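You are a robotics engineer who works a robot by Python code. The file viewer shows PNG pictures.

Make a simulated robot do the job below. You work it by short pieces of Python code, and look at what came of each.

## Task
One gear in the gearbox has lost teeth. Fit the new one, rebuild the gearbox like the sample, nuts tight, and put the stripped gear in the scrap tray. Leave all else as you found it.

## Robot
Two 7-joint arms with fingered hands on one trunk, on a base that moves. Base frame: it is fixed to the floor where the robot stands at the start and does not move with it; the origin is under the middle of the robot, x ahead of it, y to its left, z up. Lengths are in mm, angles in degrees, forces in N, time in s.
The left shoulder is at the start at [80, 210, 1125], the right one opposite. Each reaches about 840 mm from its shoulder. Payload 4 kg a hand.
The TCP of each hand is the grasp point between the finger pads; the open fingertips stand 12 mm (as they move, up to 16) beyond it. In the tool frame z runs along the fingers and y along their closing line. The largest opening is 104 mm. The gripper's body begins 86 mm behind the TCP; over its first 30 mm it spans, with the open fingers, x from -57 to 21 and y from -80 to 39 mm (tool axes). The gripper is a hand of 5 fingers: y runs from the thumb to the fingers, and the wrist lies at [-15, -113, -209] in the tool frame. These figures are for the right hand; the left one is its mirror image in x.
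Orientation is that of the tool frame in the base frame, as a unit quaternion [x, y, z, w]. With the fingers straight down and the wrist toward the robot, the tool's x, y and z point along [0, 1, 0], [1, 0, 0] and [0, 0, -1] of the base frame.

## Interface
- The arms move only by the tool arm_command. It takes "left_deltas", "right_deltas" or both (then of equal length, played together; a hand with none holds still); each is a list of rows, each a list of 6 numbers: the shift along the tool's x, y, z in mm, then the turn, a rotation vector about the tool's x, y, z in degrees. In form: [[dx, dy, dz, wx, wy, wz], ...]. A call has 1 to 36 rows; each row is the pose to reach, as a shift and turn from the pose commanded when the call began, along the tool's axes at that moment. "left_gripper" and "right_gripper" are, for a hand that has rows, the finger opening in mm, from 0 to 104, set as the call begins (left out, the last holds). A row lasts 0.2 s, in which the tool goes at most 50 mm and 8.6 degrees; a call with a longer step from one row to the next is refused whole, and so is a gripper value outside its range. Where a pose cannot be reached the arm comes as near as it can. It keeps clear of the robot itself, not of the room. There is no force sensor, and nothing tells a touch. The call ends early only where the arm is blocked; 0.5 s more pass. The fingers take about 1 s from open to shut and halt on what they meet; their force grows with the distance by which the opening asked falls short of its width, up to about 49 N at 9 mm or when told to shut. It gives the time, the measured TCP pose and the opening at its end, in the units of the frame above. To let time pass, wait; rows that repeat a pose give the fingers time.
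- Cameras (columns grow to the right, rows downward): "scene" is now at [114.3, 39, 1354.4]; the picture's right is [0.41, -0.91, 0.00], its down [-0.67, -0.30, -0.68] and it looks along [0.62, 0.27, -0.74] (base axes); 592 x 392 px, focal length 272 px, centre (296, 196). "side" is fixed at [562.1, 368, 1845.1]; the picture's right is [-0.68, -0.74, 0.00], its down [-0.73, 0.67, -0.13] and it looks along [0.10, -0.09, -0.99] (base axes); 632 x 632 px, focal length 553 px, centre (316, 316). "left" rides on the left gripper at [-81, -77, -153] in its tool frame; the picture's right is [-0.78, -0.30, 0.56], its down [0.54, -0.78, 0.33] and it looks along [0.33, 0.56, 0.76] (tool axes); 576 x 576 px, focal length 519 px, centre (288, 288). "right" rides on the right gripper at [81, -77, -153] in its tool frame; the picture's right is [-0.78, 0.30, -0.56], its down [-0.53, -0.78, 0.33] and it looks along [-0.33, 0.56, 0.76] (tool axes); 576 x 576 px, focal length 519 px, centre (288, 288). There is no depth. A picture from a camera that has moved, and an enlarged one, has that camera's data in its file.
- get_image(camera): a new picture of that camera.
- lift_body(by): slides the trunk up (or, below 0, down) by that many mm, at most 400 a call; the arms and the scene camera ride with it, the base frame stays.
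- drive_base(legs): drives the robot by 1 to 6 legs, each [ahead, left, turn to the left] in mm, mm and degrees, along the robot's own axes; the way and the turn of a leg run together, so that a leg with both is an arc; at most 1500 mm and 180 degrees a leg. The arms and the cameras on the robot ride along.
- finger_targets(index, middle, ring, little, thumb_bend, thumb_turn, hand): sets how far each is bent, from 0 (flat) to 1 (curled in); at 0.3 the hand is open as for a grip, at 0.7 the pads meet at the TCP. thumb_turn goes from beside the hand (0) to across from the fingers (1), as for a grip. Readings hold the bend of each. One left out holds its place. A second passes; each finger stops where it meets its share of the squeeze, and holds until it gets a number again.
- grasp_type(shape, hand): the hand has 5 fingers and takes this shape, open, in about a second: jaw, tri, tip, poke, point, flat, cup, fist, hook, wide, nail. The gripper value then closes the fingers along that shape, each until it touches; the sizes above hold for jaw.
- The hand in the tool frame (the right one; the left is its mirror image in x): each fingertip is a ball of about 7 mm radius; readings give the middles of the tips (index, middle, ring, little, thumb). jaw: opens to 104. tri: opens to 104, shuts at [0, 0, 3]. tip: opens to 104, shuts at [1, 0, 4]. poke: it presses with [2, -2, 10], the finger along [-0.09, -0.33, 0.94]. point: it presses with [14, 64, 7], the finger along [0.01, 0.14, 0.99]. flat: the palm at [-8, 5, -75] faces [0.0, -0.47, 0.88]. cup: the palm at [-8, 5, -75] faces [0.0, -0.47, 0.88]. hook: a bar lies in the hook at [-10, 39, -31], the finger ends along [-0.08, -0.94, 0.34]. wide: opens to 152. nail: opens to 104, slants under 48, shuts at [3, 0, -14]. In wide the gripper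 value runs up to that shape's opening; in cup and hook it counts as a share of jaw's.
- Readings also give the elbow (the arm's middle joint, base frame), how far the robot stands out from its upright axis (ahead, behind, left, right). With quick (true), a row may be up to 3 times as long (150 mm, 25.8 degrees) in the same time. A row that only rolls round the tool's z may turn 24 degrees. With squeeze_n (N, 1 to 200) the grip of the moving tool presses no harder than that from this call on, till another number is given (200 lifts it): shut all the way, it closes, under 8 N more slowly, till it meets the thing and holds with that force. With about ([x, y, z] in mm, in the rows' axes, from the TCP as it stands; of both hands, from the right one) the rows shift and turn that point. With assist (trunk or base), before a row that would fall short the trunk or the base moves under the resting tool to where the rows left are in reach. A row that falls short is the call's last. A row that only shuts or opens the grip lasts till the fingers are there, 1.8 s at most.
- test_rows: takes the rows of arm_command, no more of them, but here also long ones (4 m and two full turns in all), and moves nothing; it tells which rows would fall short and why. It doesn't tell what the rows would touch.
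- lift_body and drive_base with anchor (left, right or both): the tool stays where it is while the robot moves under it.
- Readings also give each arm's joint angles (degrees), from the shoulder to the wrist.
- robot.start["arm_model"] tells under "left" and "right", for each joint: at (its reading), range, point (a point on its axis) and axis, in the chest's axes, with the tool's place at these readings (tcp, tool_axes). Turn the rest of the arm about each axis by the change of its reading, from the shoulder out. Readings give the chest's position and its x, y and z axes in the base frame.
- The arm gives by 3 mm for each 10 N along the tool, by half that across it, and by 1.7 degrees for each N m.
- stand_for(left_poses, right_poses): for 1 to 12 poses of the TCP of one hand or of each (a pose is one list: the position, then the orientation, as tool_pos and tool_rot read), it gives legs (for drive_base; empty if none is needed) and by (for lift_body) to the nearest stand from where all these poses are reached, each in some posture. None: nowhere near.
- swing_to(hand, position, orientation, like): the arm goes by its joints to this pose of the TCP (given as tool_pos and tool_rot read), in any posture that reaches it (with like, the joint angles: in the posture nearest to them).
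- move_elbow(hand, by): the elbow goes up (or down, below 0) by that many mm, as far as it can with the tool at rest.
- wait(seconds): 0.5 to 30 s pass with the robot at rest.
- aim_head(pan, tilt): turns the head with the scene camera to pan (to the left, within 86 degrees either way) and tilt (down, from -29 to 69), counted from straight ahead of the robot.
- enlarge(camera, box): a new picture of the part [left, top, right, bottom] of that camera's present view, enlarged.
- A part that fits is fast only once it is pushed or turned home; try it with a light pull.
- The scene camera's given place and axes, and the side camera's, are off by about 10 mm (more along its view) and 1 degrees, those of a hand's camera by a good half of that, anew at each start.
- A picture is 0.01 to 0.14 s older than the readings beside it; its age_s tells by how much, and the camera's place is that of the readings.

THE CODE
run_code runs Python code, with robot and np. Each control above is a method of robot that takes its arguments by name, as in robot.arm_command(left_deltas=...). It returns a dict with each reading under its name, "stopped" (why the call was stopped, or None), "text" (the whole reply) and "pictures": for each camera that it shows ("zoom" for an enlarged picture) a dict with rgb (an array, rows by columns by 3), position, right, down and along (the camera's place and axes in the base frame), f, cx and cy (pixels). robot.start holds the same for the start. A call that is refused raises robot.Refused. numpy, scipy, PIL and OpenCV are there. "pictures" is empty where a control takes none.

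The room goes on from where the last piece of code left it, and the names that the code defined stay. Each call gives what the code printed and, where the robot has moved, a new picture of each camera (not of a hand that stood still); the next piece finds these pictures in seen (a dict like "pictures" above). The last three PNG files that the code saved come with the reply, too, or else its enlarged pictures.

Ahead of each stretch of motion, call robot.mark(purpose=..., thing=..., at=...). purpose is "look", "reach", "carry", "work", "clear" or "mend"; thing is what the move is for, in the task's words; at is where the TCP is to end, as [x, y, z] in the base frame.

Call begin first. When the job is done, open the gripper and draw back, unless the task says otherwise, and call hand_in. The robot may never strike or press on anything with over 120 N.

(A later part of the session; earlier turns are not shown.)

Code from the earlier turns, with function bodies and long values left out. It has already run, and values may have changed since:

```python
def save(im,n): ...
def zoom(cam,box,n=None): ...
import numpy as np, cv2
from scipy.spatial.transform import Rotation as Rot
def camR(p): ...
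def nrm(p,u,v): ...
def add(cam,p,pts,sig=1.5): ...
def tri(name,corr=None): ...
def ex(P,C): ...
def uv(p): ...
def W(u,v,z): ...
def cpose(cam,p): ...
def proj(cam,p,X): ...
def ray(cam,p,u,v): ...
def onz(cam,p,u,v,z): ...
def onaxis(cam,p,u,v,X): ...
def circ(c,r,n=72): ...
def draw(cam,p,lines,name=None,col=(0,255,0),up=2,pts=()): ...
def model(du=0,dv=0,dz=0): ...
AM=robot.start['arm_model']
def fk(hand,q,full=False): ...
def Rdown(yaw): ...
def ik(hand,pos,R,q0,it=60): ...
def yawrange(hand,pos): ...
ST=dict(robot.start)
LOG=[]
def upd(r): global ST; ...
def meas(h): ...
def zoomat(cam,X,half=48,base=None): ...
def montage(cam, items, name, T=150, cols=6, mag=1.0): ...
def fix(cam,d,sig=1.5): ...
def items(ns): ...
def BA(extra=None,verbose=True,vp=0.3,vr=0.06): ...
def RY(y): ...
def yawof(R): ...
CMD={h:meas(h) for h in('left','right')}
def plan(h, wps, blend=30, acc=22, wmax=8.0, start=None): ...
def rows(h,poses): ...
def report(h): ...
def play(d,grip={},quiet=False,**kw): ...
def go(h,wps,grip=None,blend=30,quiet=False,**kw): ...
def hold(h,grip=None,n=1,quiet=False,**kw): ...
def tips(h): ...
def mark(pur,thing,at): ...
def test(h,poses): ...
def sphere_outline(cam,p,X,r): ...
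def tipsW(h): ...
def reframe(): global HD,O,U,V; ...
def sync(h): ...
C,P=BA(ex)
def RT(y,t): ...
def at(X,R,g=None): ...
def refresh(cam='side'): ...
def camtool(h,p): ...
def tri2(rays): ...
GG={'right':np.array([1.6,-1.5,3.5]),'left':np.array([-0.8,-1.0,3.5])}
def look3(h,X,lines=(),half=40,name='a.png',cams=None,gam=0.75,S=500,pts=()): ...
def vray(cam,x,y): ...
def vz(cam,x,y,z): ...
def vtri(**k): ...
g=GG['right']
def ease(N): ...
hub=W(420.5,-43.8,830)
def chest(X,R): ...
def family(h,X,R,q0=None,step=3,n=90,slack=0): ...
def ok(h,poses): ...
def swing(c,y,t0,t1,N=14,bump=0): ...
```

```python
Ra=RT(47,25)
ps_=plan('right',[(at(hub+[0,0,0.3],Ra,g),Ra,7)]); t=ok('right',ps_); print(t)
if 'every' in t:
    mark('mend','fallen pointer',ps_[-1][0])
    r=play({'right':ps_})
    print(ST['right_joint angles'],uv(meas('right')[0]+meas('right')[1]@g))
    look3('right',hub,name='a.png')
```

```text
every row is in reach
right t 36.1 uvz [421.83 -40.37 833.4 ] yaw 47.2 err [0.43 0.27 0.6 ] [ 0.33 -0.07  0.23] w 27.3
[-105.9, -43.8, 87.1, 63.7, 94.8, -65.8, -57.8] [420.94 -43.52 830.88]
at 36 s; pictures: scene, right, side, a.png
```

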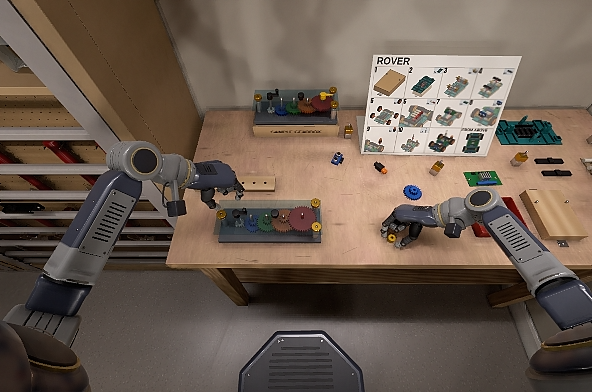

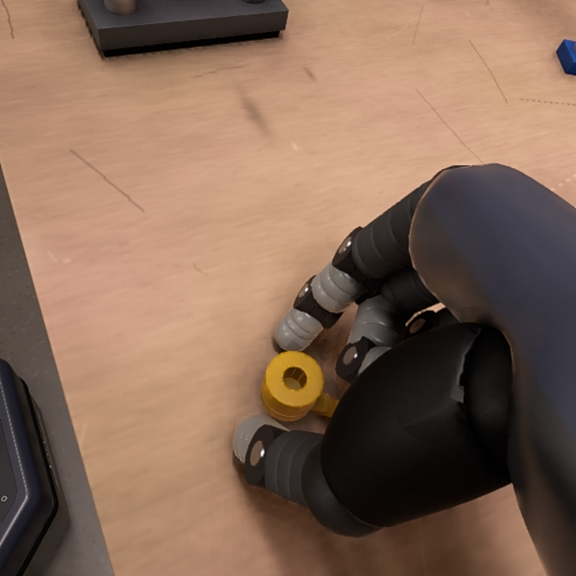

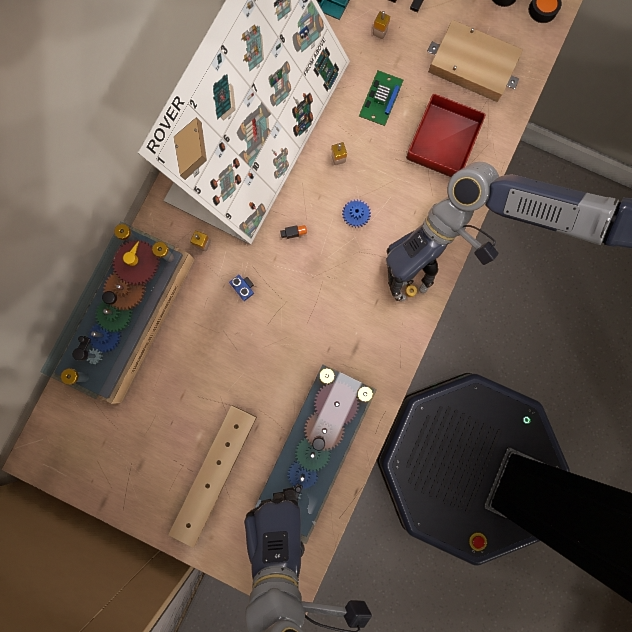

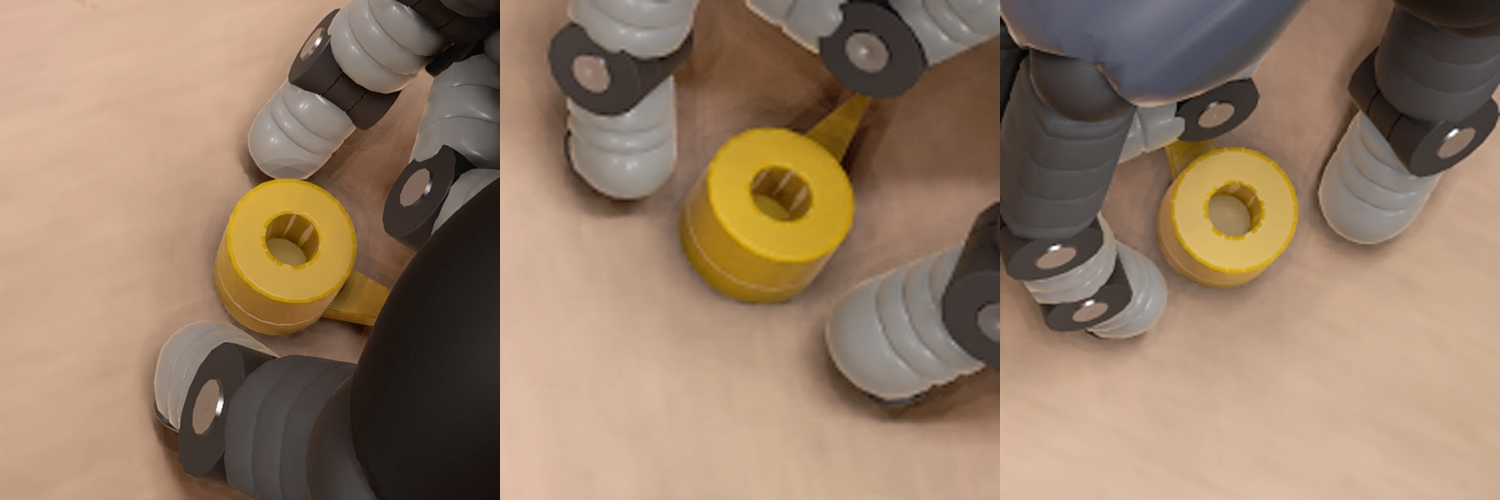

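```python
Xb=vtri(right=(292,240),scene=(781,193),side=(1235,209))
print(vz('scene',860,100,824),vz('scene',826,146,824))
hub=Xb*[1,1,0]+[0,0,830]
sync('right'); Ra=RT(47,24)
ps_=plan('right',[(at(hub-[0,0,0.3],Ra,g),Ra,4)]); t=ok('right',ps_); print(t)
if 'every' in t:
    r=play({'right':ps_})
    print(uv(meas('right')[0]+meas('right')[1]@g)-uv(hub))
    look3('right',hub,name='a.png',S=400)
```

```text
tri [423.62 -39.29 837.13] [0.11, 0.16, 0.17]
[442.15 -19.41 824.  ] [435.99 -26.53 824.  ]
every row is in reach
right t 37.0 uvz [425.55 -37.75 831.9 ] yaw 46.8 err [ 1.06 -1.59 -0.35] [-0.72  0.15 -0.24] w 29.3
[ 1.04 -1.62 -0.6 ]
at 37 s; pictures: scene, right, side, a.png
```

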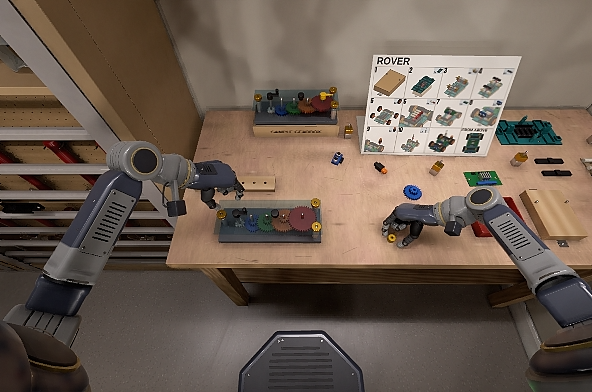

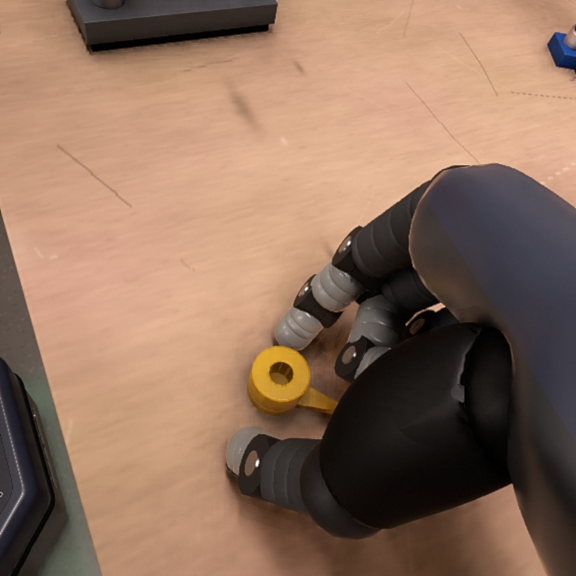

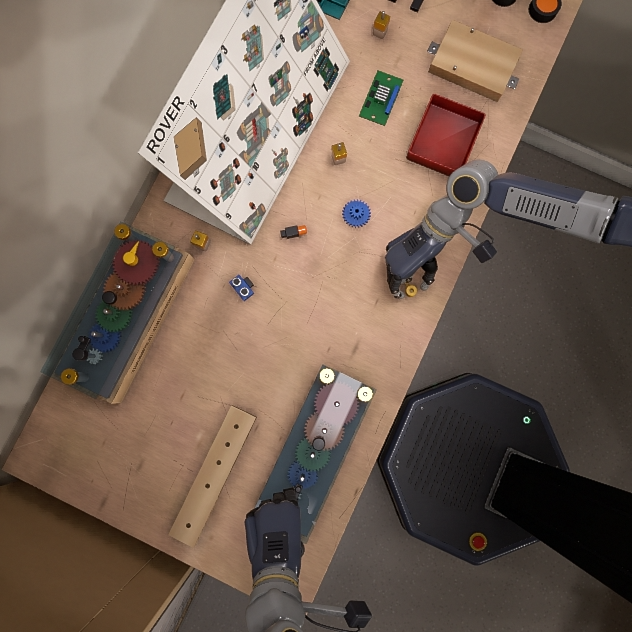

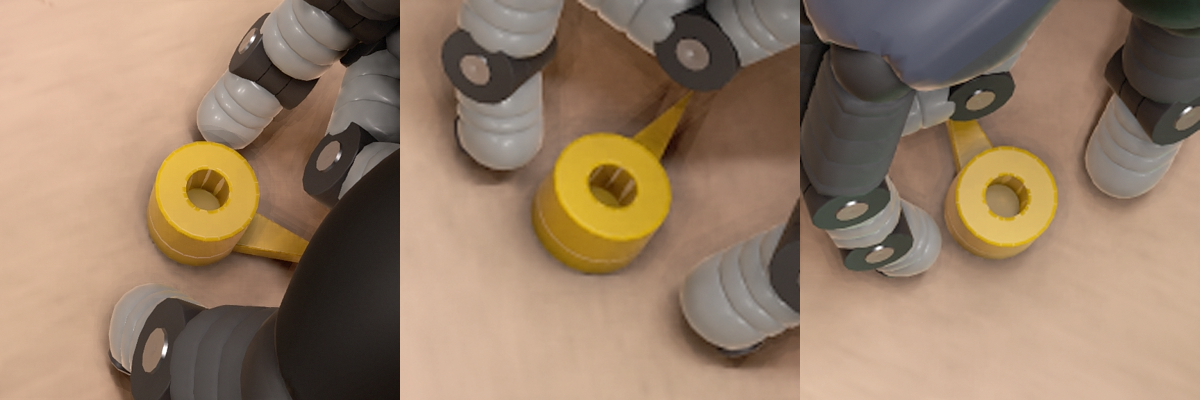

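```python
ZT=821
sync('right'); Ra=CMD['right'][1]
r=go('right',[(CMD['right'][0]+[0,0,1.3]+1.5*Ra[:,1],Ra,4)],quiet=True)
r=hold('right',0,squeeze_n=7)
print(tips('right'))
FL=W(385,-58,ZT+10); Rb=RT(35,-62); h0=CMD['right'][0]+Ra@g
ps_=plan('right',[(at(h0+[0,0,22],RT(46,20),g),RT(46,20),15),(at(W(400,-50,ZT+42),RT(40,-25),g),RT(40,-25),25),(at(FL+[0,0,8],Rb,g),Rb,16)],blend=15)
t=ok('right',ps_); print(t)
if 'every' in t and 11<ST['right_gripper_width']<22:
    mark('mend','fallen pointer',at(FL,Rb,g))
    r=play({'right':ps_}); print(tips('right'),ST['right_joint angles'])
look3('right',FL+[0,0,10],name='a.png',cams=['right','side'])
```

```text
right t 38.2 uvz [425.61 -35.94 833.2 ] yaw 46.7 err [1.16 0.77 0.01] [ 0.39  0.15 -0.06] w 15.2
[[ -0.2  15.8   5.7]
 [ -8.8  -2.6 -47.3]
 [  0.2 -17.6   2.7]]
every row is in reach
right t 41.3 uvz [384.69 -57.45 839.1 ] yaw 35.1 err [ 2.47  0.66 -2.96] [ 0.46 -0.19  0.11] w 11.8
[[ -0.1  13.6   4.9]
 [ -8.5  -3.  -54.1]
 [  0.9 -15.5   3.6]] [-37.3, -23.4, 2.3, 88.7, -82.1, -46.3, 31.8]
at 41 s; pictures: scene, right, side, a.png
```

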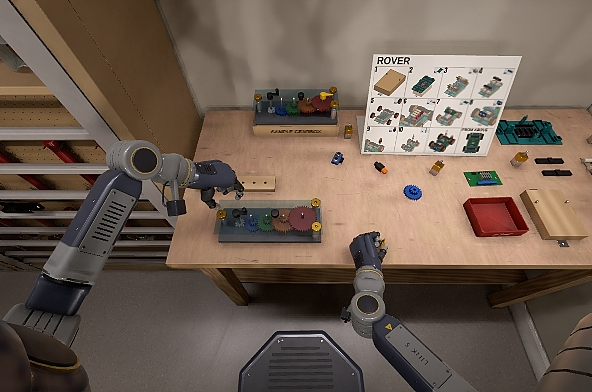

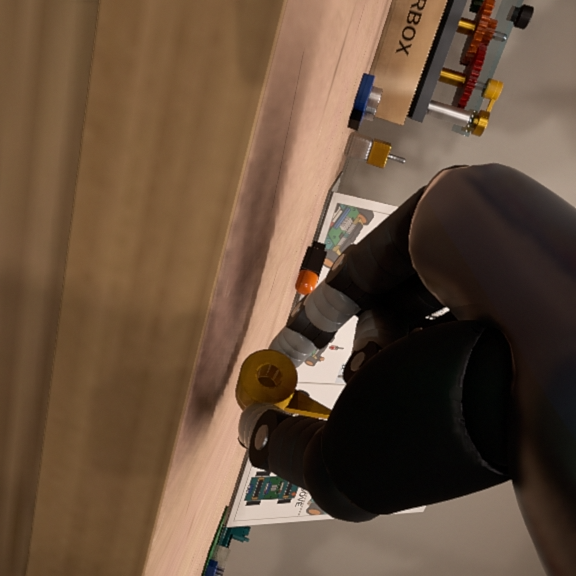

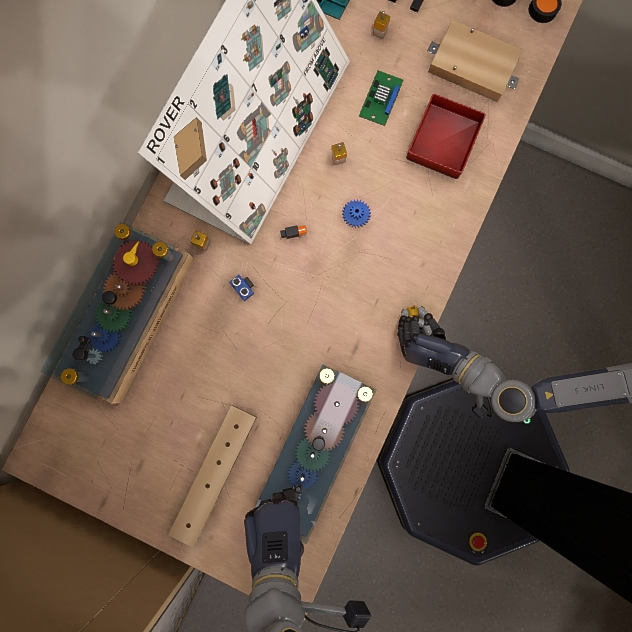

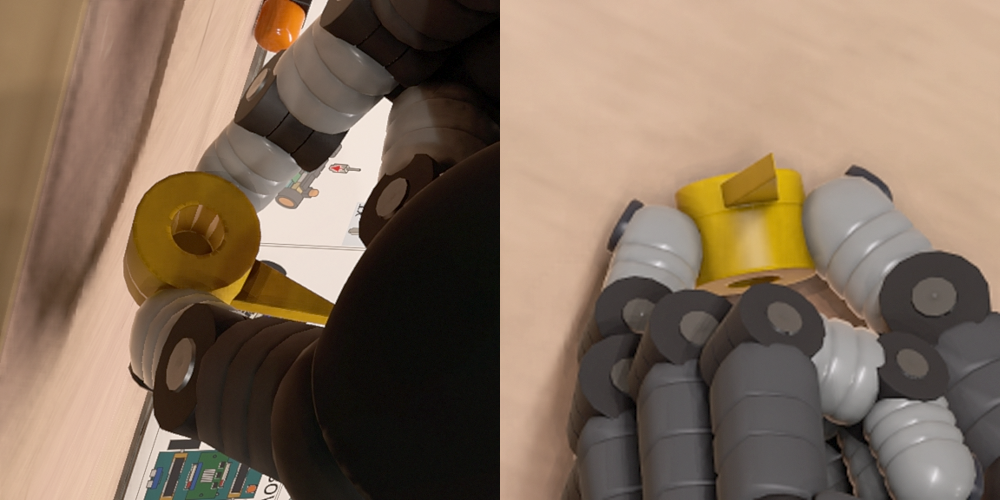

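```python
X,R=meas('right'); pc_=X+R@g; n=RY(35)[:,0]
o,d=vray('right',198,230); t=((pc_+7*n-o)@n)/(d@n); print('bore',uv(o+t*d),'pinch',uv(pc_))
dz=(o+t*d)[2]-(ZT+10)
sync('right')
r=go('right',[(CMD['right'][0]-[0,0,dz+0.8],CMD['right'][1],2)])
r=hold('right',20)
print(tips('right'),ST['right_bend'])
look3('right',FL,name='a.png',cams=['right','side'])
```

```text
bore [382.15 -61.9  832.6 ] pinch [387.48 -57.31 836.05]
right t 42.2 uvz [384.15 -57.99 837.4 ] yaw 34.9 err [-0.54 -0.54  0.7 ] [-0.1   0.03 -0.17] w 11.8
right t 43.5 uvz [384.12 -58.08 837.4 ] yaw 34.9 err [-0.57 -0.63  0.7 ] [-0.1   0.03 -0.17] w 20.7
[[  0.2  16.8   3.7]
 [ -8.   -3.2 -50.4]
 [  0.3 -17.3   2.8]] [0.62, 0.95, 0.96, 0.98, 0.62, 1.0]
at 43 s; pictures: scene, right, side, a.png
```

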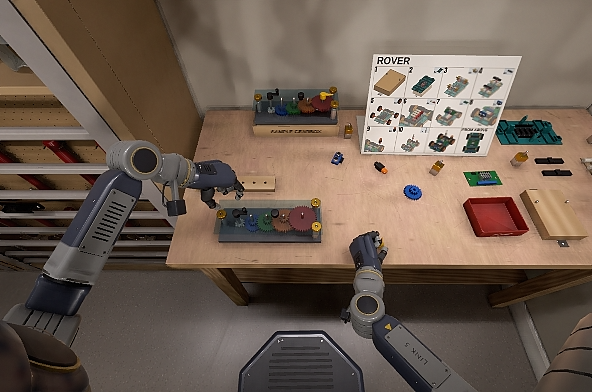

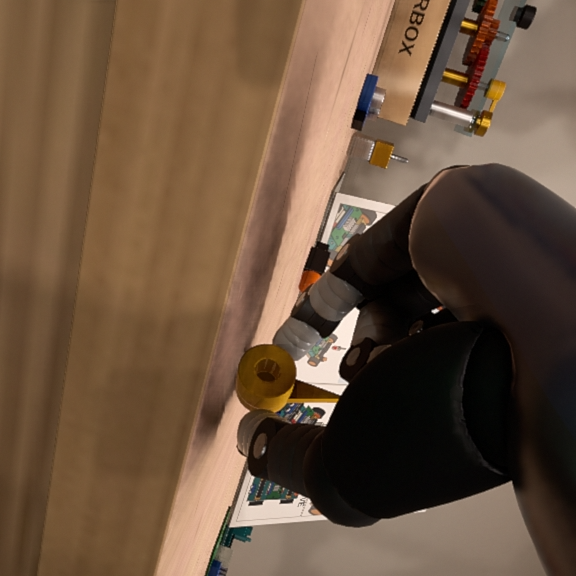

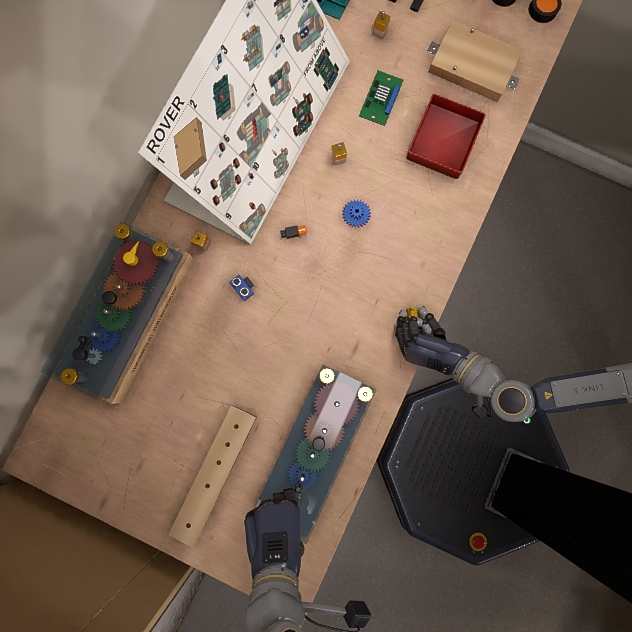

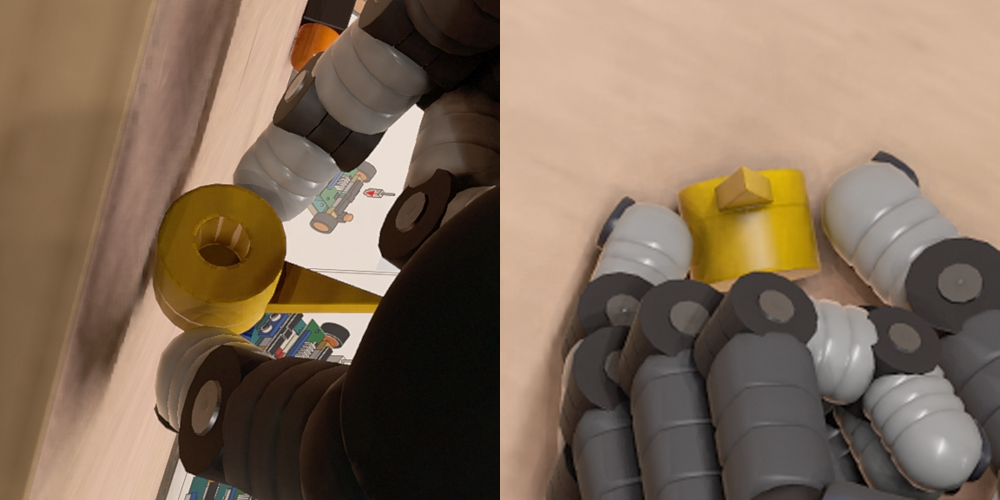

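```python
sync('right'); X,R=CMD['right']; c0=X+R@g; print(uv(c0))
ps_=[]
for a in ease(14):
    t=-62+92*a; R=RT(35,t); z=np.interp(t,[-62,-35,20,30],[c0[2],837,837,836])
    ps_.append((at(np.r_[c0[:2],z],R,g),R))
t=ok('right',ps_); print(t)
if 'every' in t:
    mark('mend','fallen pointer',ps_[-1][0])
    r=upd(robot.finger_targets(middle=1,ring=1,little=1,hand='right')); print(r['right_fingertips'])
    r=play({'right':ps_}); print(ST['right_fingertips'],ST['right_joint angles'])
look3('right',FL,name='a.png')
```

```text
[386.9  -57.96 834.35]
every row is in reach
[[0.2, 16.8, 3.7], [-9.6, -5.9, -56.2], [-25.0, -9.6, -61.8], [-34.8, -9.6, -66.9], [0.3, -17.3, 2.8]]
right t 48.1 uvz [388.7  -53.55 837.2 ] yaw 34.7 err [ 0.09  1.38 -1.03] [ 0.07 -0.24 -0.26] w 20.1
[[0.2, 16.8, 3.7], [-9.1, -6.3, -57.8], [-25.0, -9.6, -61.8], [-34.8, -9.6, -66.9], [0.3, -17.3, 2.8]] [-95.3, -25.7, 98.9, 73.6, 73.2, -72.9, -45.4]
at 48 s; pictures: scene, right, side, a.png
```

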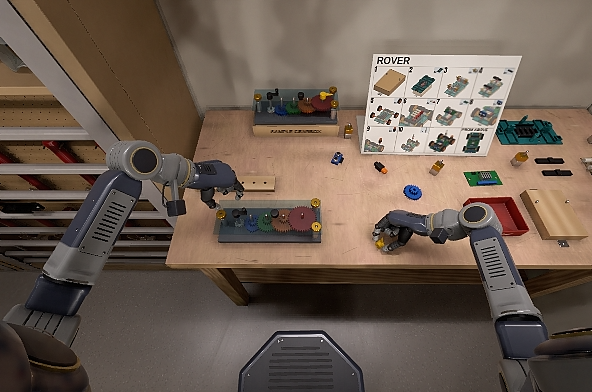

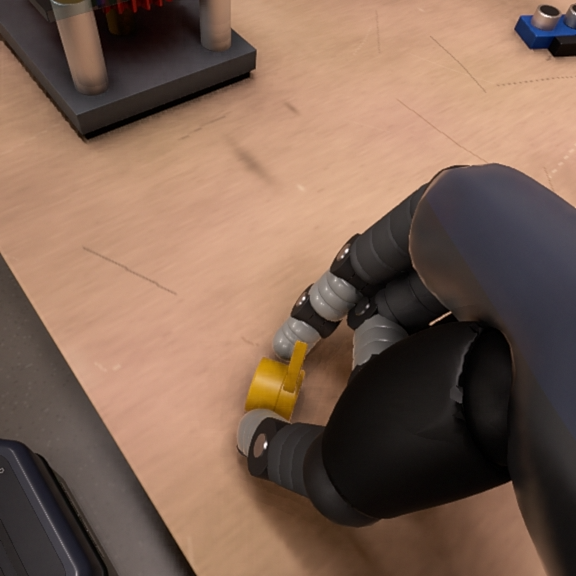

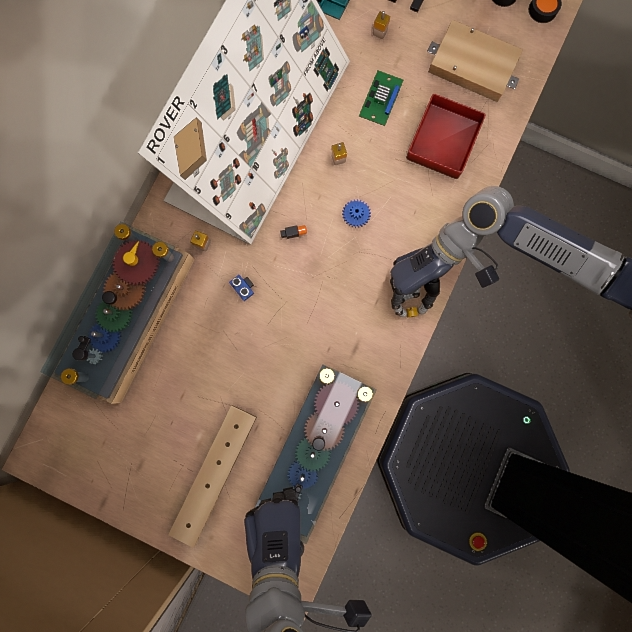

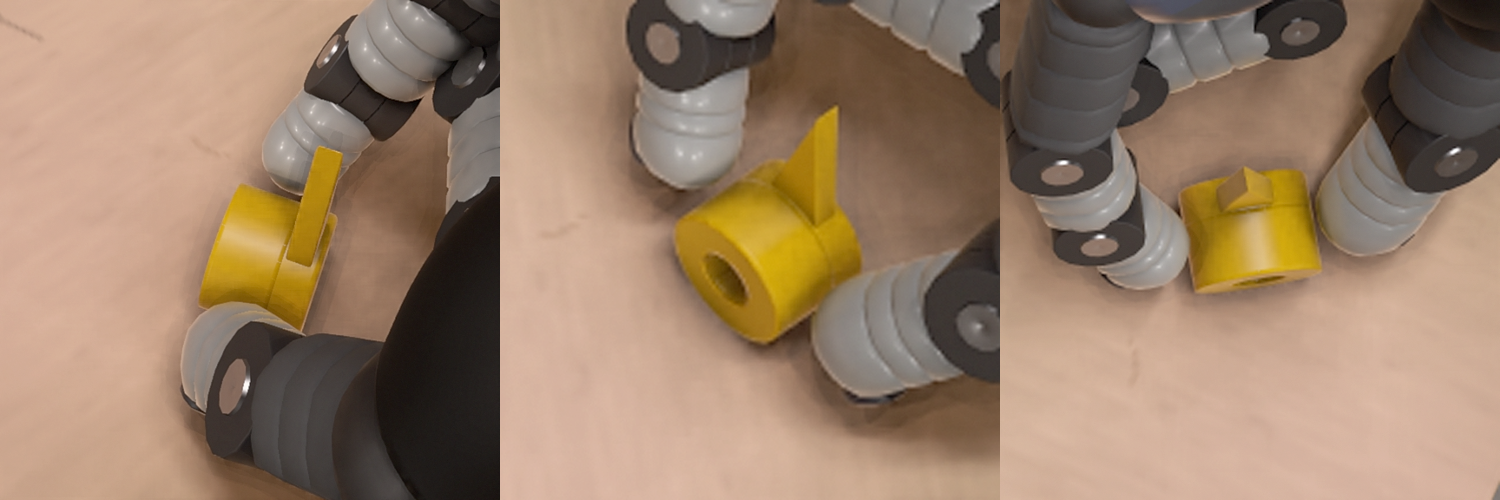

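```python
sync('right'); X,R=CMD['right']; c0=X+R@g; n=RY(35)[:,0]; c1=np.r_[c0[:2],830.4]-1.2*n
r=go('right',[(at(c1,R,g),R,3)])
r=hold('right',0,squeeze_n=7); print(tips('right'))
look3('right',FL,name='a.png',S=400)
FL=W(385,-52,ZT+10); Rb=RT(35,-60)
ps_=plan('right',[(at(c1+[0,0,14],RT(35,18),g),RT(35,18),12),(at(W(386,-55,ZT+30),RT(35,-25),g),RT(35,-25),20),(at(FL+[0,0,9],Rb,g),Rb,16)],blend=10)
t=ok('right',ps_); print(t)
if 'every' in t and 11<ST['right_gripper_width']<22:
    mark('mend','fallen pointer',at(FL,Rb,g))
    r=play({'right':ps_}); print(tips('right'),ST['right_joint angles'])
look3('right',FL+[0,0,10],name='b.png',cams=['right','side'])
```

```text
right t 49.0 uvz [390.06 -54.73 833.2 ] yaw 34.8 err [ 0.38 -1.87  0.56] [-0.18  0.18  0.09] w 20.1
right t 50.1 uvz [389.97 -54.69 833.2 ] yaw 34.7 err [ 0.29 -1.83  0.56] [-0.11  0.09 -0.02] w 14.5
[[  0.9  15.    3. ]
 [ -8.   -4.  -52.5]
 [ -0.7 -13.8   2.9]]
every row is in reach
right t 53.1 uvz [381.07 -53.55 842.6 ] yaw 35.1 err [-1.25 -1.5  -0.54] [-0.23  0.15  0.09] w 14.3
[[  0.9  15.    3. ]
 [ -7.9  -3.9 -59.4]
 [  0.9 -14.    3.9]] [-32.5, -23.2, 0.5, 90.9, -78.4, -42.9, 27.1]
at 53 s; pictures: scene, right, side, a.png, b.png
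```

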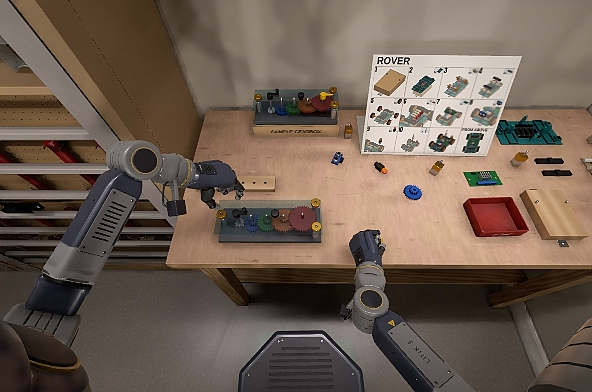

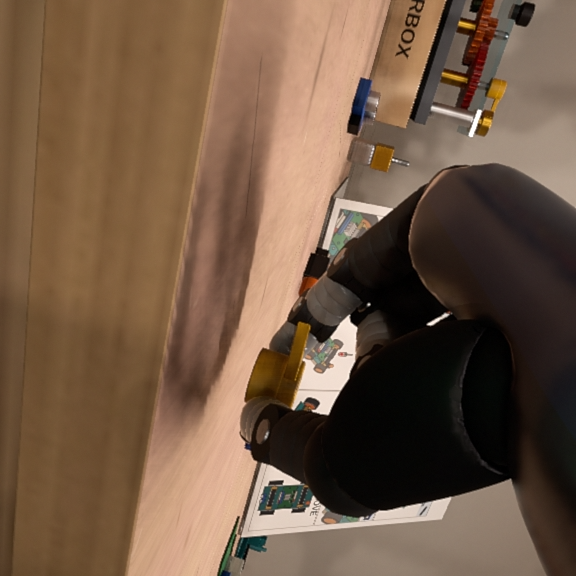

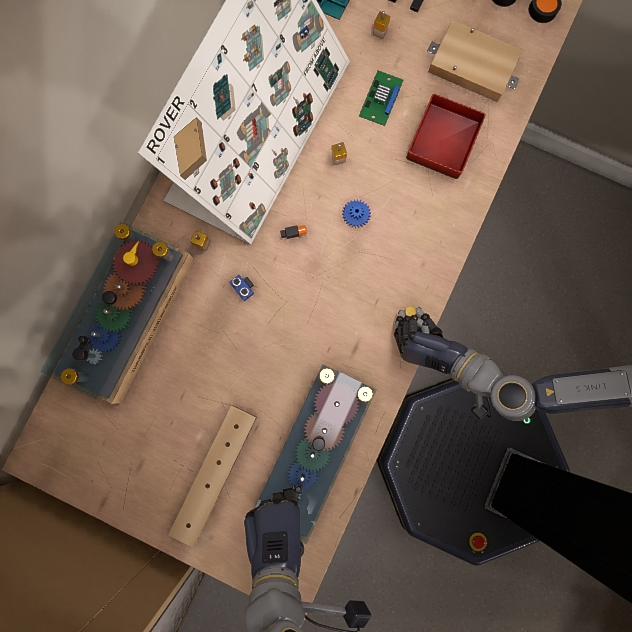

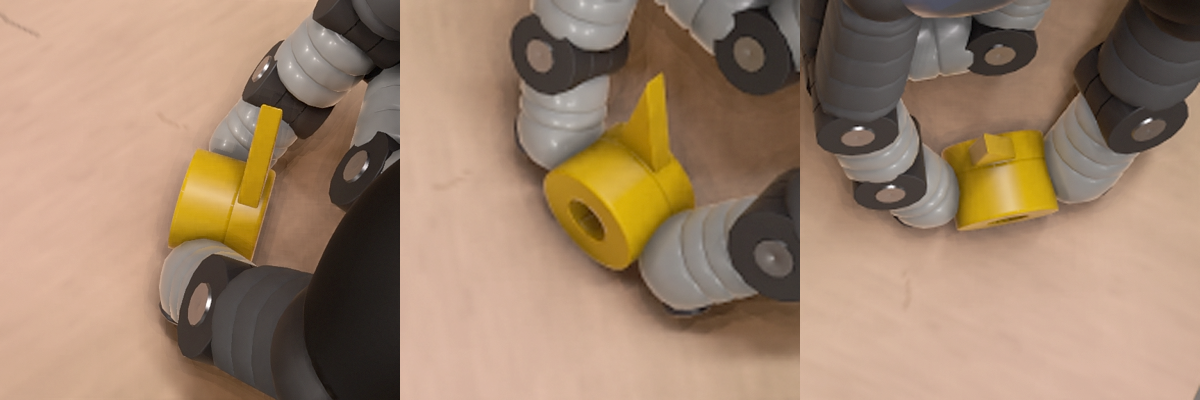

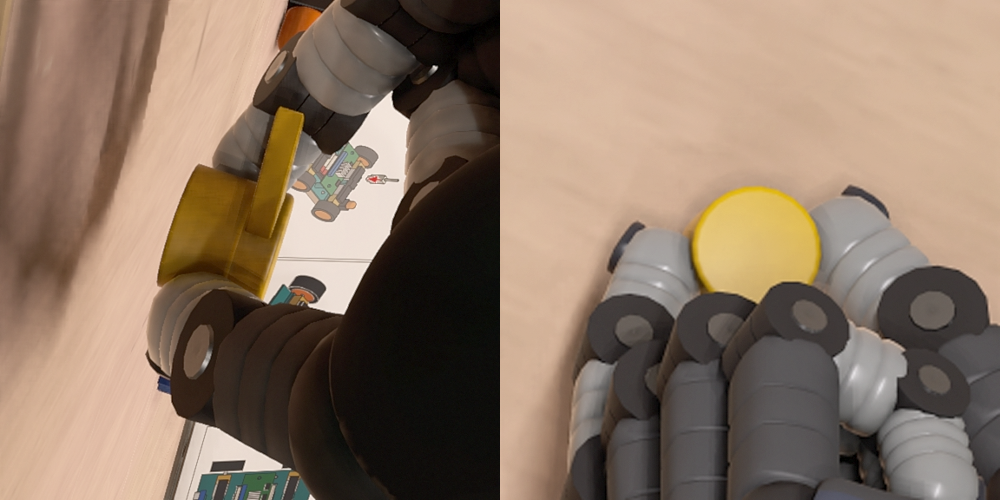

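```python
X,R=meas('right'); pc_=X+R@g; n=RY(35)[:,0]
o,d=vray('right',178,226); t=((pc_-o)@n)/(d@n); print('bottom',uv(o+t*d),'pinch',uv(pc_))
dz=(o+t*d)[2]-ZT; print(dz)
sync('right')
mark('mend','fallen pointer',CMD['right'][0]-[0,0,dz])
r=go('right',[(CMD['right'][0]-[0,0,min(dz+0.3,10.2)],CMD['right'][1],5)])
r=hold('right',38)
mark('clear','pointer',W(300,-40,935))
X,R=CMD['right']
ps_=plan('right',[(X+[0,0,35],RT(35,-55),20),(W(300,-40,935),RT(30,0),35)],blend=15); t=ok('right',ps_); print(t)
if 'every' in t: r=play({'right':ps_}); print(ST['right_joint angles'])
look3('right',FL,name='a.png',cams=['scene','side'],S=400)
```

```text
bottom [383.92 -53.76 829.3 ] pinch [383.75 -53.51 839.46]
8.303486145573856
right t 53.8 uvz [382.02 -55.22 835.3 ] yaw 35.1 err [ 0.96 -1.67  1.3 ] [0. 0. 0.] w 14.3
right t 55.5 uvz [382.15 -55.16 835.4 ] yaw 35.1 err [ 1.09 -1.61  1.4 ] [0. 0. 0.] w 35.3
every row is in reach
right t 57.9 uvz [299.9  -40.51 936.4 ] yaw 30.1 err [-0.1  -0.51  1.4 ] [0.06 0.25 0.08] w 35.3
[-26.2, -3.3, 23.3, 112.7, 17.2, -75.8, -24.8]
at 58 s; pictures: scene, right, side, a.png
```

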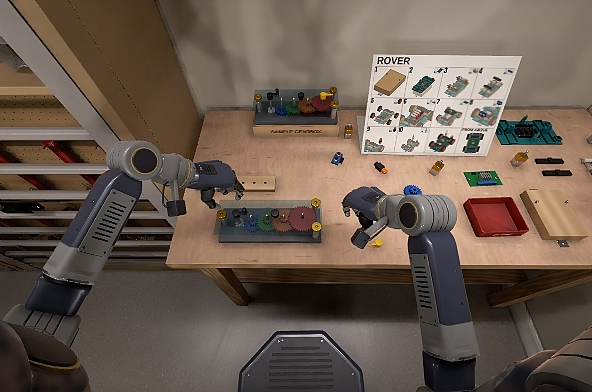

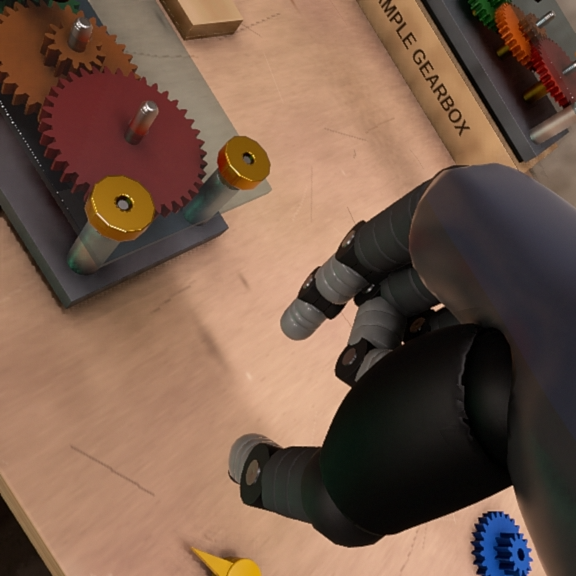

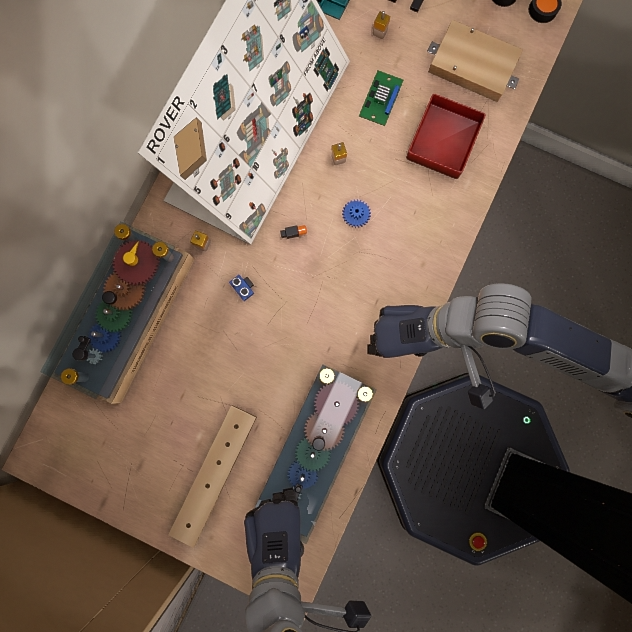

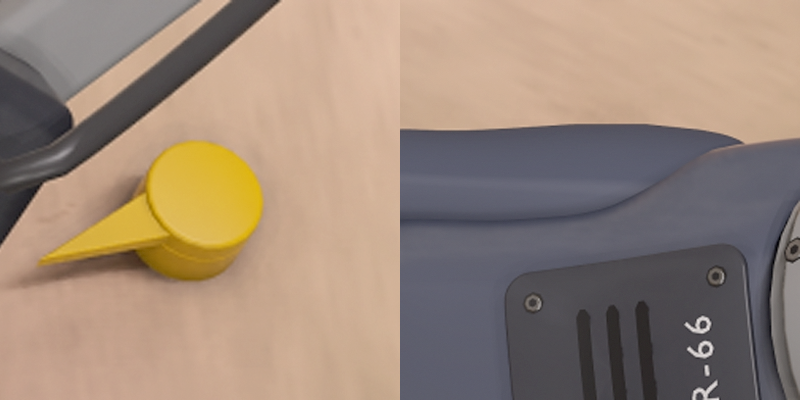

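```python
print(vz('scene',204,195,837),vz('scene',42,261,835))
montage('right',items(['nB','nC','sO','new']),'b.png',T=200,cols=4)
sync('right')
nc=P['nC']*[1,1,0]+[0,0,897]
for y0,y1 in [(-45,180),(-75,150)]:
    seq=[(at(nc+[0,0,25],RY(y0),g),RY(y0)),(at(nc,RY(y0),g),RY(y0))]
    ys=list(np.arange(y0+15,y1+1,15)); ys=ys+ys[::-1][1:]+[y0]
    seq+=[(at(nc,RY(y),g),RY(y)) for y in ys]
    print(y0,y1,len(seq),test('right',seq[:36]).split('\n')[0][:400])
```

```text
[384.02 -53.07 837.  ] [355.17 -64.33 835.  ]
-45 180 32 every row is in reach
-75 150 32 every row is in reach
at 58 s; pictures: scene, side, b.png
```

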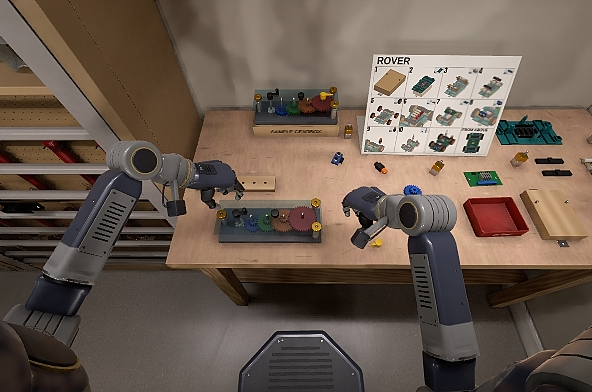

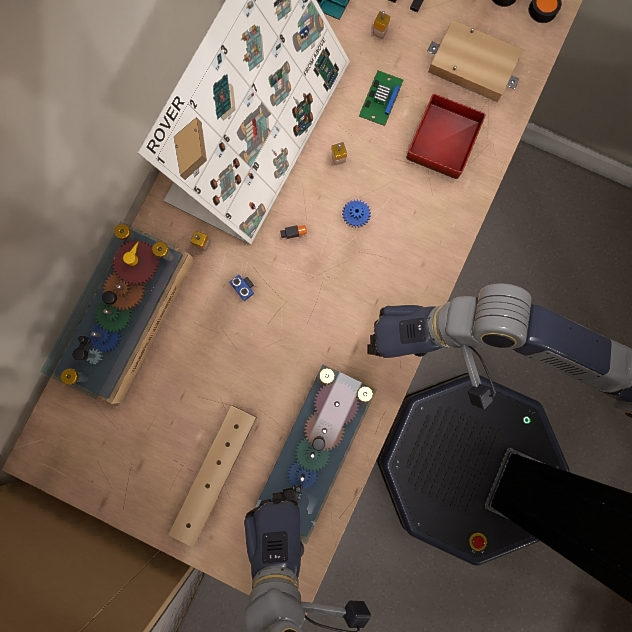

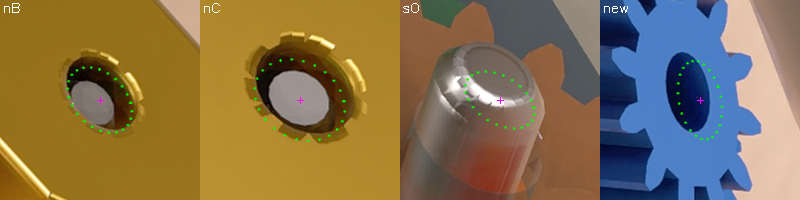

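```python
fix('right',dict(nB=(0,-8),nC=(5,-13),new=(-11,-10)),2)
def pinch(h):
    X,R=meas(h); return X+R@GG[h]
mark('reach','near right nut',at(nc,RY(-45),g))
r=go('right',[(at(nc+[0,0,32],RY(-40),g),RY(-40),35),(at(nc+[0,0,1],RY(-45),g),RY(-45),14)],grip=37,blend=15)
print(uv(pinch('right'))-uv(nc),ST['right_joint angles'])
look3('right',nc,[circ(P['nC'],12.3),circ(P['nC'],2.8)],name='a.png',cams=['right','left','scene'])
```

```text
right t 60.9 uvz [213.9  -36.21 901.8 ] yaw -45.3 err [-0.34 -0.12  0.3 ] [ 0.32 -0.4  -0.31] w 35.3
[-0.32 -0.09  1.29] [-45.2, 14.1, 2.0, 87.9, -38.6, -99.2, 82.2]
at 61 s; pictures: scene, right, side, a.png
```

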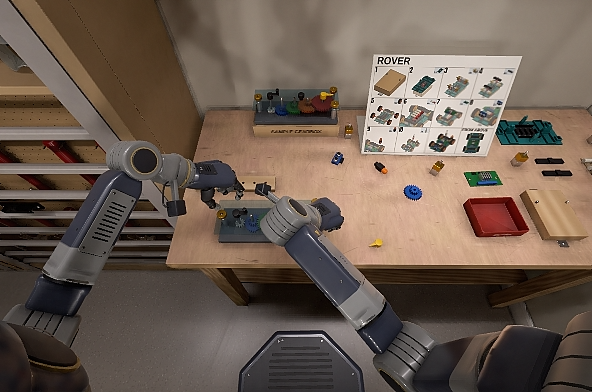

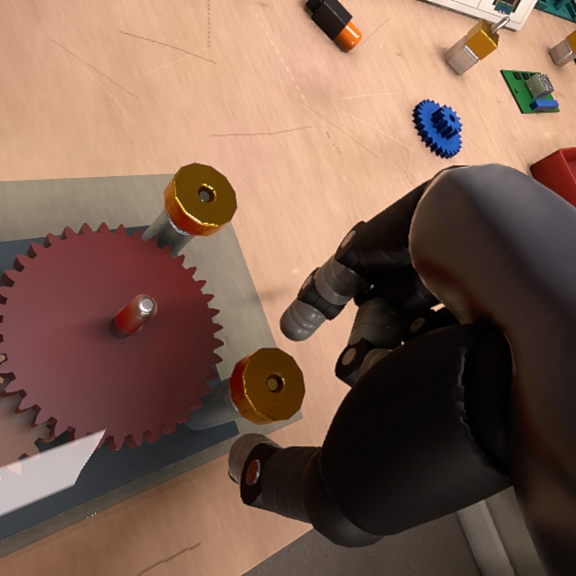

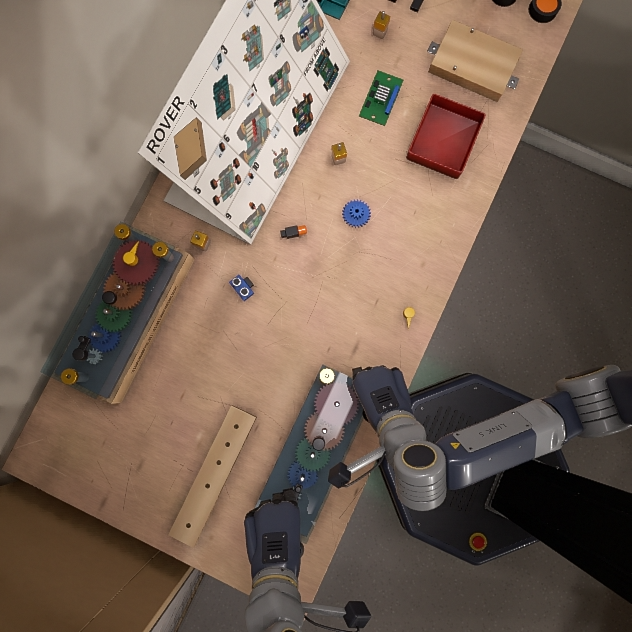

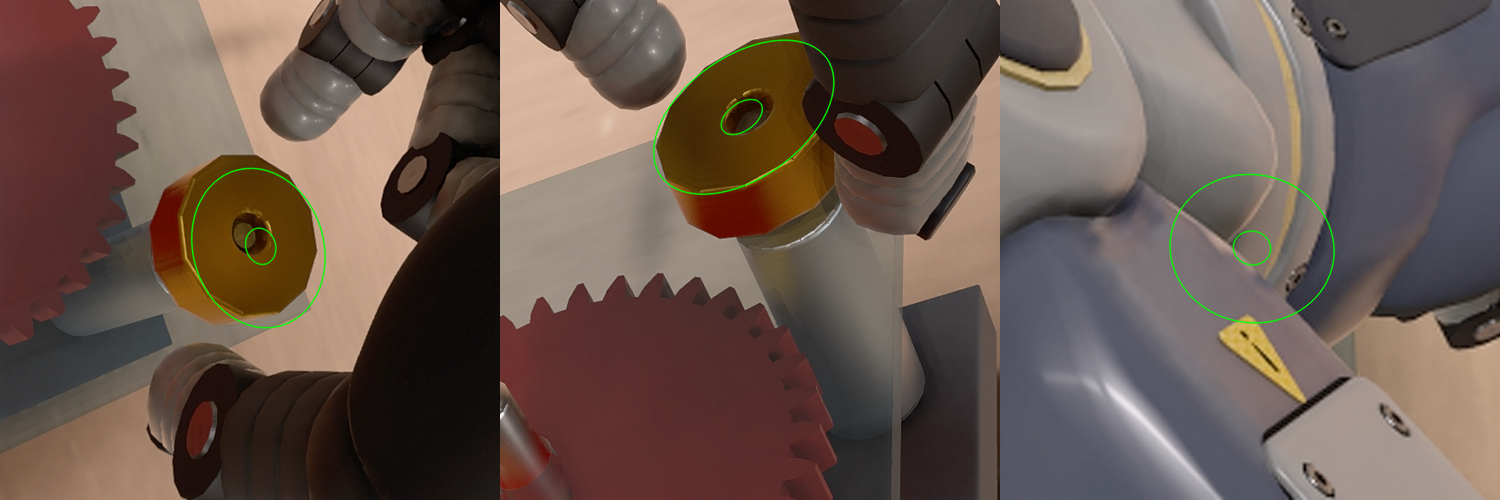

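```python
print(vz('right',251,233,900.2)-uv(P['nC']), vz('left',747,111,900.2)-uv(P['nC']))
Y=vtri(right=(251,233),left=(747,111))
X,R=meas('right'); print(R.T@(Y-X))
Yi=vtri(right=(301,101),left=(630,52)); print('index',R.T@(Yi-X),tips('right'))
P['sR']=W(176,0.3,902)
montage('right',items(['nB','nC','sR','new','motor1','pcb_hole']),'b.png',T=200,cols=6)
montage('left',items(['nA','nB','nC','sR','sB','S_nC']),'c.png',T=200,cols=6)
```

```text
[-0.92  2.42  0.05] [ 0.68 -0.72  0.05]
tri [214.95 -34.7  896.7 ] [1.54, 1.54]
[0.34 1.77 5.12]
tri [234.3  -16.97 896.67] [1.66, 1.66]
index [-0.66 27.99  5.38] [[  0.   26.5   3.4]
 [ -9.4  -4.2 -48.3]
 [  0.3 -26.8   2.9]]
at 61 s; pictures: b.png, c.png
```

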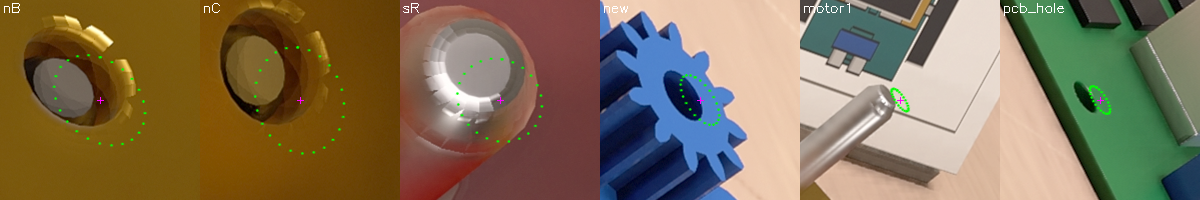

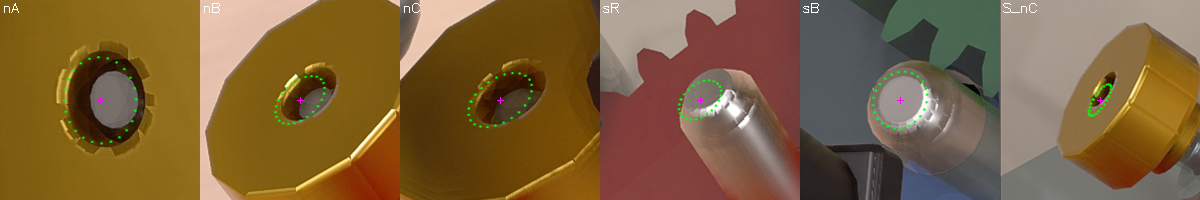

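```python
for L in LOG[8:]:
    print(L['time_s'],uv(np.array(L['left_tool_pos'])),uv(np.array(L['chest position'])),L['robot x, y, heading'],L['left_joint angles'],np.round(np.array(L['chest axes'])[2][:2]*1000,1))
save(np.zeros((8,8,3),np.uint8),'a.png')
```

```text
14.9 [-235.86 -127.4  1236.7 ] [ 174.53 -455.64 1325.5 ] [102.8, 191.5, 22.5] [85.3, 64.8, -31.4, 116.6, 76.2, -115.4, 7.5] [1.1 1.8]
15.9 [-234.76 -128.16 1236.1 ] [ 174.68 -455.81 1325.5 ] [102.9, 191.5, 22.5] [85.3, 64.8, -31.4, 116.7, 76.3, -115.4, 7.6] [1.  1.7]
18.9 [ -8.29  -2.48 965.7 ] [ 174.02 -455.55 1324.1 ] [102.9, 191.5, 22.5] [63.7, 40.4, -76.2, 95.6, 64.7, -75.1, -41.9] [1.4 1.6]
19.8 [ -8.25  -2.39 966.2 ] [ 174.02 -455.55 1324.1 ] [102.9, 191.5, 22.5] [63.7, 40.4, -76.1, 95.7, 64.7, -75.2, -41.8] [1.5 1.6]
23.1 [ -9.15  -1.39 967.1 ] [ 175.62 -454.78 1325.6 ] [102.9, 191.5, 22.5] [63.8, 40.4, -76.2, 95.7, 64.7, -75.1, -41.9] [1.8 1.2]
24.1 [ -9.06  -1.43 967.2 ] [ 175.71 -454.82 1325.6 ] [102.9, 191.5, 22.5] [63.8, 40.4, -76.2, 95.7, 64.7, -75.1, -41.9] [1.8 1.1]
24.8 [ -9.18  -1.48 967.1 ] [ 175.56 -455.19 1325.7 ] [102.9, 191.5, 22.5] [63.7, 40.4, -76.2, 95.7, 64.7, -75.1, -41.9] [1.6 1.2]
25.5 [ -9.13  -1.61 967.2 ] [ 175.66 -455.23 1325.6 ] [102.9, 191.5, 22.5] [63.7, 40.4, -76.2, 95.7, 64.7, -75.1, -41.9] [1.6 1.1]
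28.9 [ -9.11  -1.3  967.1 ] [ 175.82 -454.54 1324.6 ] [102.9, 191.5, 22.5] [63.5, 40.5, -76.0, 95.6, 64.8, -75.2, -41.8] [1.2 0.9]
29.8 [ -9.06  -1.43 967.1 ] [ 175.91 -454.58 1324.6 ] [102.9, 191.5, 22.5] [63.5, 40.5, -76.0, 95.6, 64.8, -75.2, -41.8] [1.2 0.9]
31.1 [ -9.06  -1.43 967.1 ] [ 175.91 -454.58 1324.6 ] [102.9, 191.5, 22.5] [63.5, 40.5, -76.0, 95.6, 64.8, -75.2, -41.8] [1.2 0.9]
34.4 [ -7.47  -2.05 967.2 ] [ 176.41 -454.67 1325.  ] [102.9, 191.5, 22.5] [63.7, 40.3, -76.2, 95.7, 64.6, -75.1, -41.9] [2.  0.5]
35.0 [ -7.62  -2.42 967.3 ] [ 176.03 -454.84 1325.  ] [102.8, 191.5, 22.5] [63.7, 40.4, -76.2, 95.7, 64.6, -75.1, -41.8] [1.8 0.8]
36.1 [ -7.66  -2.52 967.5 ] [ 175.99 -454.93 1325.  ] [102.9, 191.5, 22.5] [63.8, 40.4, -76.2, 95.8, 64.6, -75.2, -41.8] [1.7 0.8]
37.0 [ -8.18  -2.2  968.1 ] [ 175.49 -455.38 1324.6 ] [102.8, 191.5, 22.5] [63.7, 40.4, -76.2, 95.7, 64.6, -75.1, -41.8] [1.3 0.7]
37.5 [ -8.18  -2.2  968.1 ] [ 175.55 -455.51 1324.6 ] [102.8, 191.5, 22.5] [63.7, 40.4, -76.2, 95.7, 64.7, -75.1, -41.8] [1.3 0.7]
38.2 [ -8.38  -1.91 968.  ] [ 175.41 -455.03 1324.6 ] [102.9, 191.5, 22.5] [63.7, 40.4, -76.2, 95.7, 64.6, -75.1, -41.8] [1.6 0.9]
41.3 [ -8.57  -1.83 968.  ] [ 175.52 -454.75 1324.  ] [102.9, 191.5, 22.5] [63.6, 40.5, -76.1, 95.7, 64.7, -75.2, -41.7] [1.3 1. ]
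42.2 [ -8.42  -2.   968.  ] [ 175.62 -454.78 1323.9 ] [102.9, 191.5, 22.5] [63.6, 40.5, -76.1, 95.7, 64.7, -75.2, -41.7] [1.2 0.9]
43.5 [ -8.51  -1.96 967.9 ] [ 175.62 -454.78 1324.  ] [102.9, 191.5, 22.5] [63.6, 40.5, -76.1, 95.7, 64.7, -75.2, -41.7] [1.2 0.9]
44.8 [ -8.51  -1.96 968.  ] [ 175.62 -454.78 1324.  ] [102.9, 191.5, 22.5] [63.6, 40.5, -76.1, 95.7, 64.7, -75.2, -41.7] [1.2 0.9]
48.1 [ -7.94  -1.87 968.  ] [ 175.24 -454.1  1324.5 ] [102.9, 191.5, 22.5] [63.7, 40.5, -76.1, 95.9, 64.7, -75.3, -41.7] [2.  0.7]
49.0 [ -8.1   -2.02 968.1 ] [ 175.13 -454.38 1324.6 ] [102.9, 191.5, 22.5] [63.7, 40.5, -76.1, 95.8, 64.7, -75.3, -41.7] [1.7 0.7]
50.1 [ -8.07  -1.92 968.  ] [ 175.13 -454.38 1324.5 ] [102.9, 191.5, 22.5] [63.7, 40.5, -76.1, 95.8, 64.7, -75.3, -41.7] [1.8 0.7]
53.1 [ -8.51  -1.96 967.9 ] [ 176.7  -455.85 1325.3 ] [102.9, 191.5, 22.5] [63.6, 40.5, -76.1, 95.7, 64.7, -75.2, -41.8] [1.3 1. ]
53.8 [ -8.51  -1.96 967.9 ] [ 176.7  -455.85 1325.3 ] [102.9, 191.5, 22.5] [63.6, 40.5, -76.1, 95.7, 64.7, -75.2, -41.8] [1.2 1. ]
55.5 [ -8.51  -1.96 967.9 ] [ 176.79 -455.89 1325.3 ] [102.9, 191.5, 22.5] [63.6, 40.5, -76.1, 95.7, 64.7, -75.2, -41.8] [1.2 1. ]
57.9 [ -8.61  -1.93 967.9 ] [ 176.6  -455.28 1325.3 ] [102.9, 191.5, 22.5] [63.7, 40.4, -76.1, 95.8, 64.7, -75.2, -41.7] [1.6 1.2]
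60.9 [ -8.05  -1.07 967.1 ] [ 175.46 -453.54 1324.6 ] [102.9, 191.5, 22.5] [63.7, 40.4, -76.1, 95.8, 64.7, -75.2, -41.7] [1.6 1.8]
at 61 s; pictures: a.png
```

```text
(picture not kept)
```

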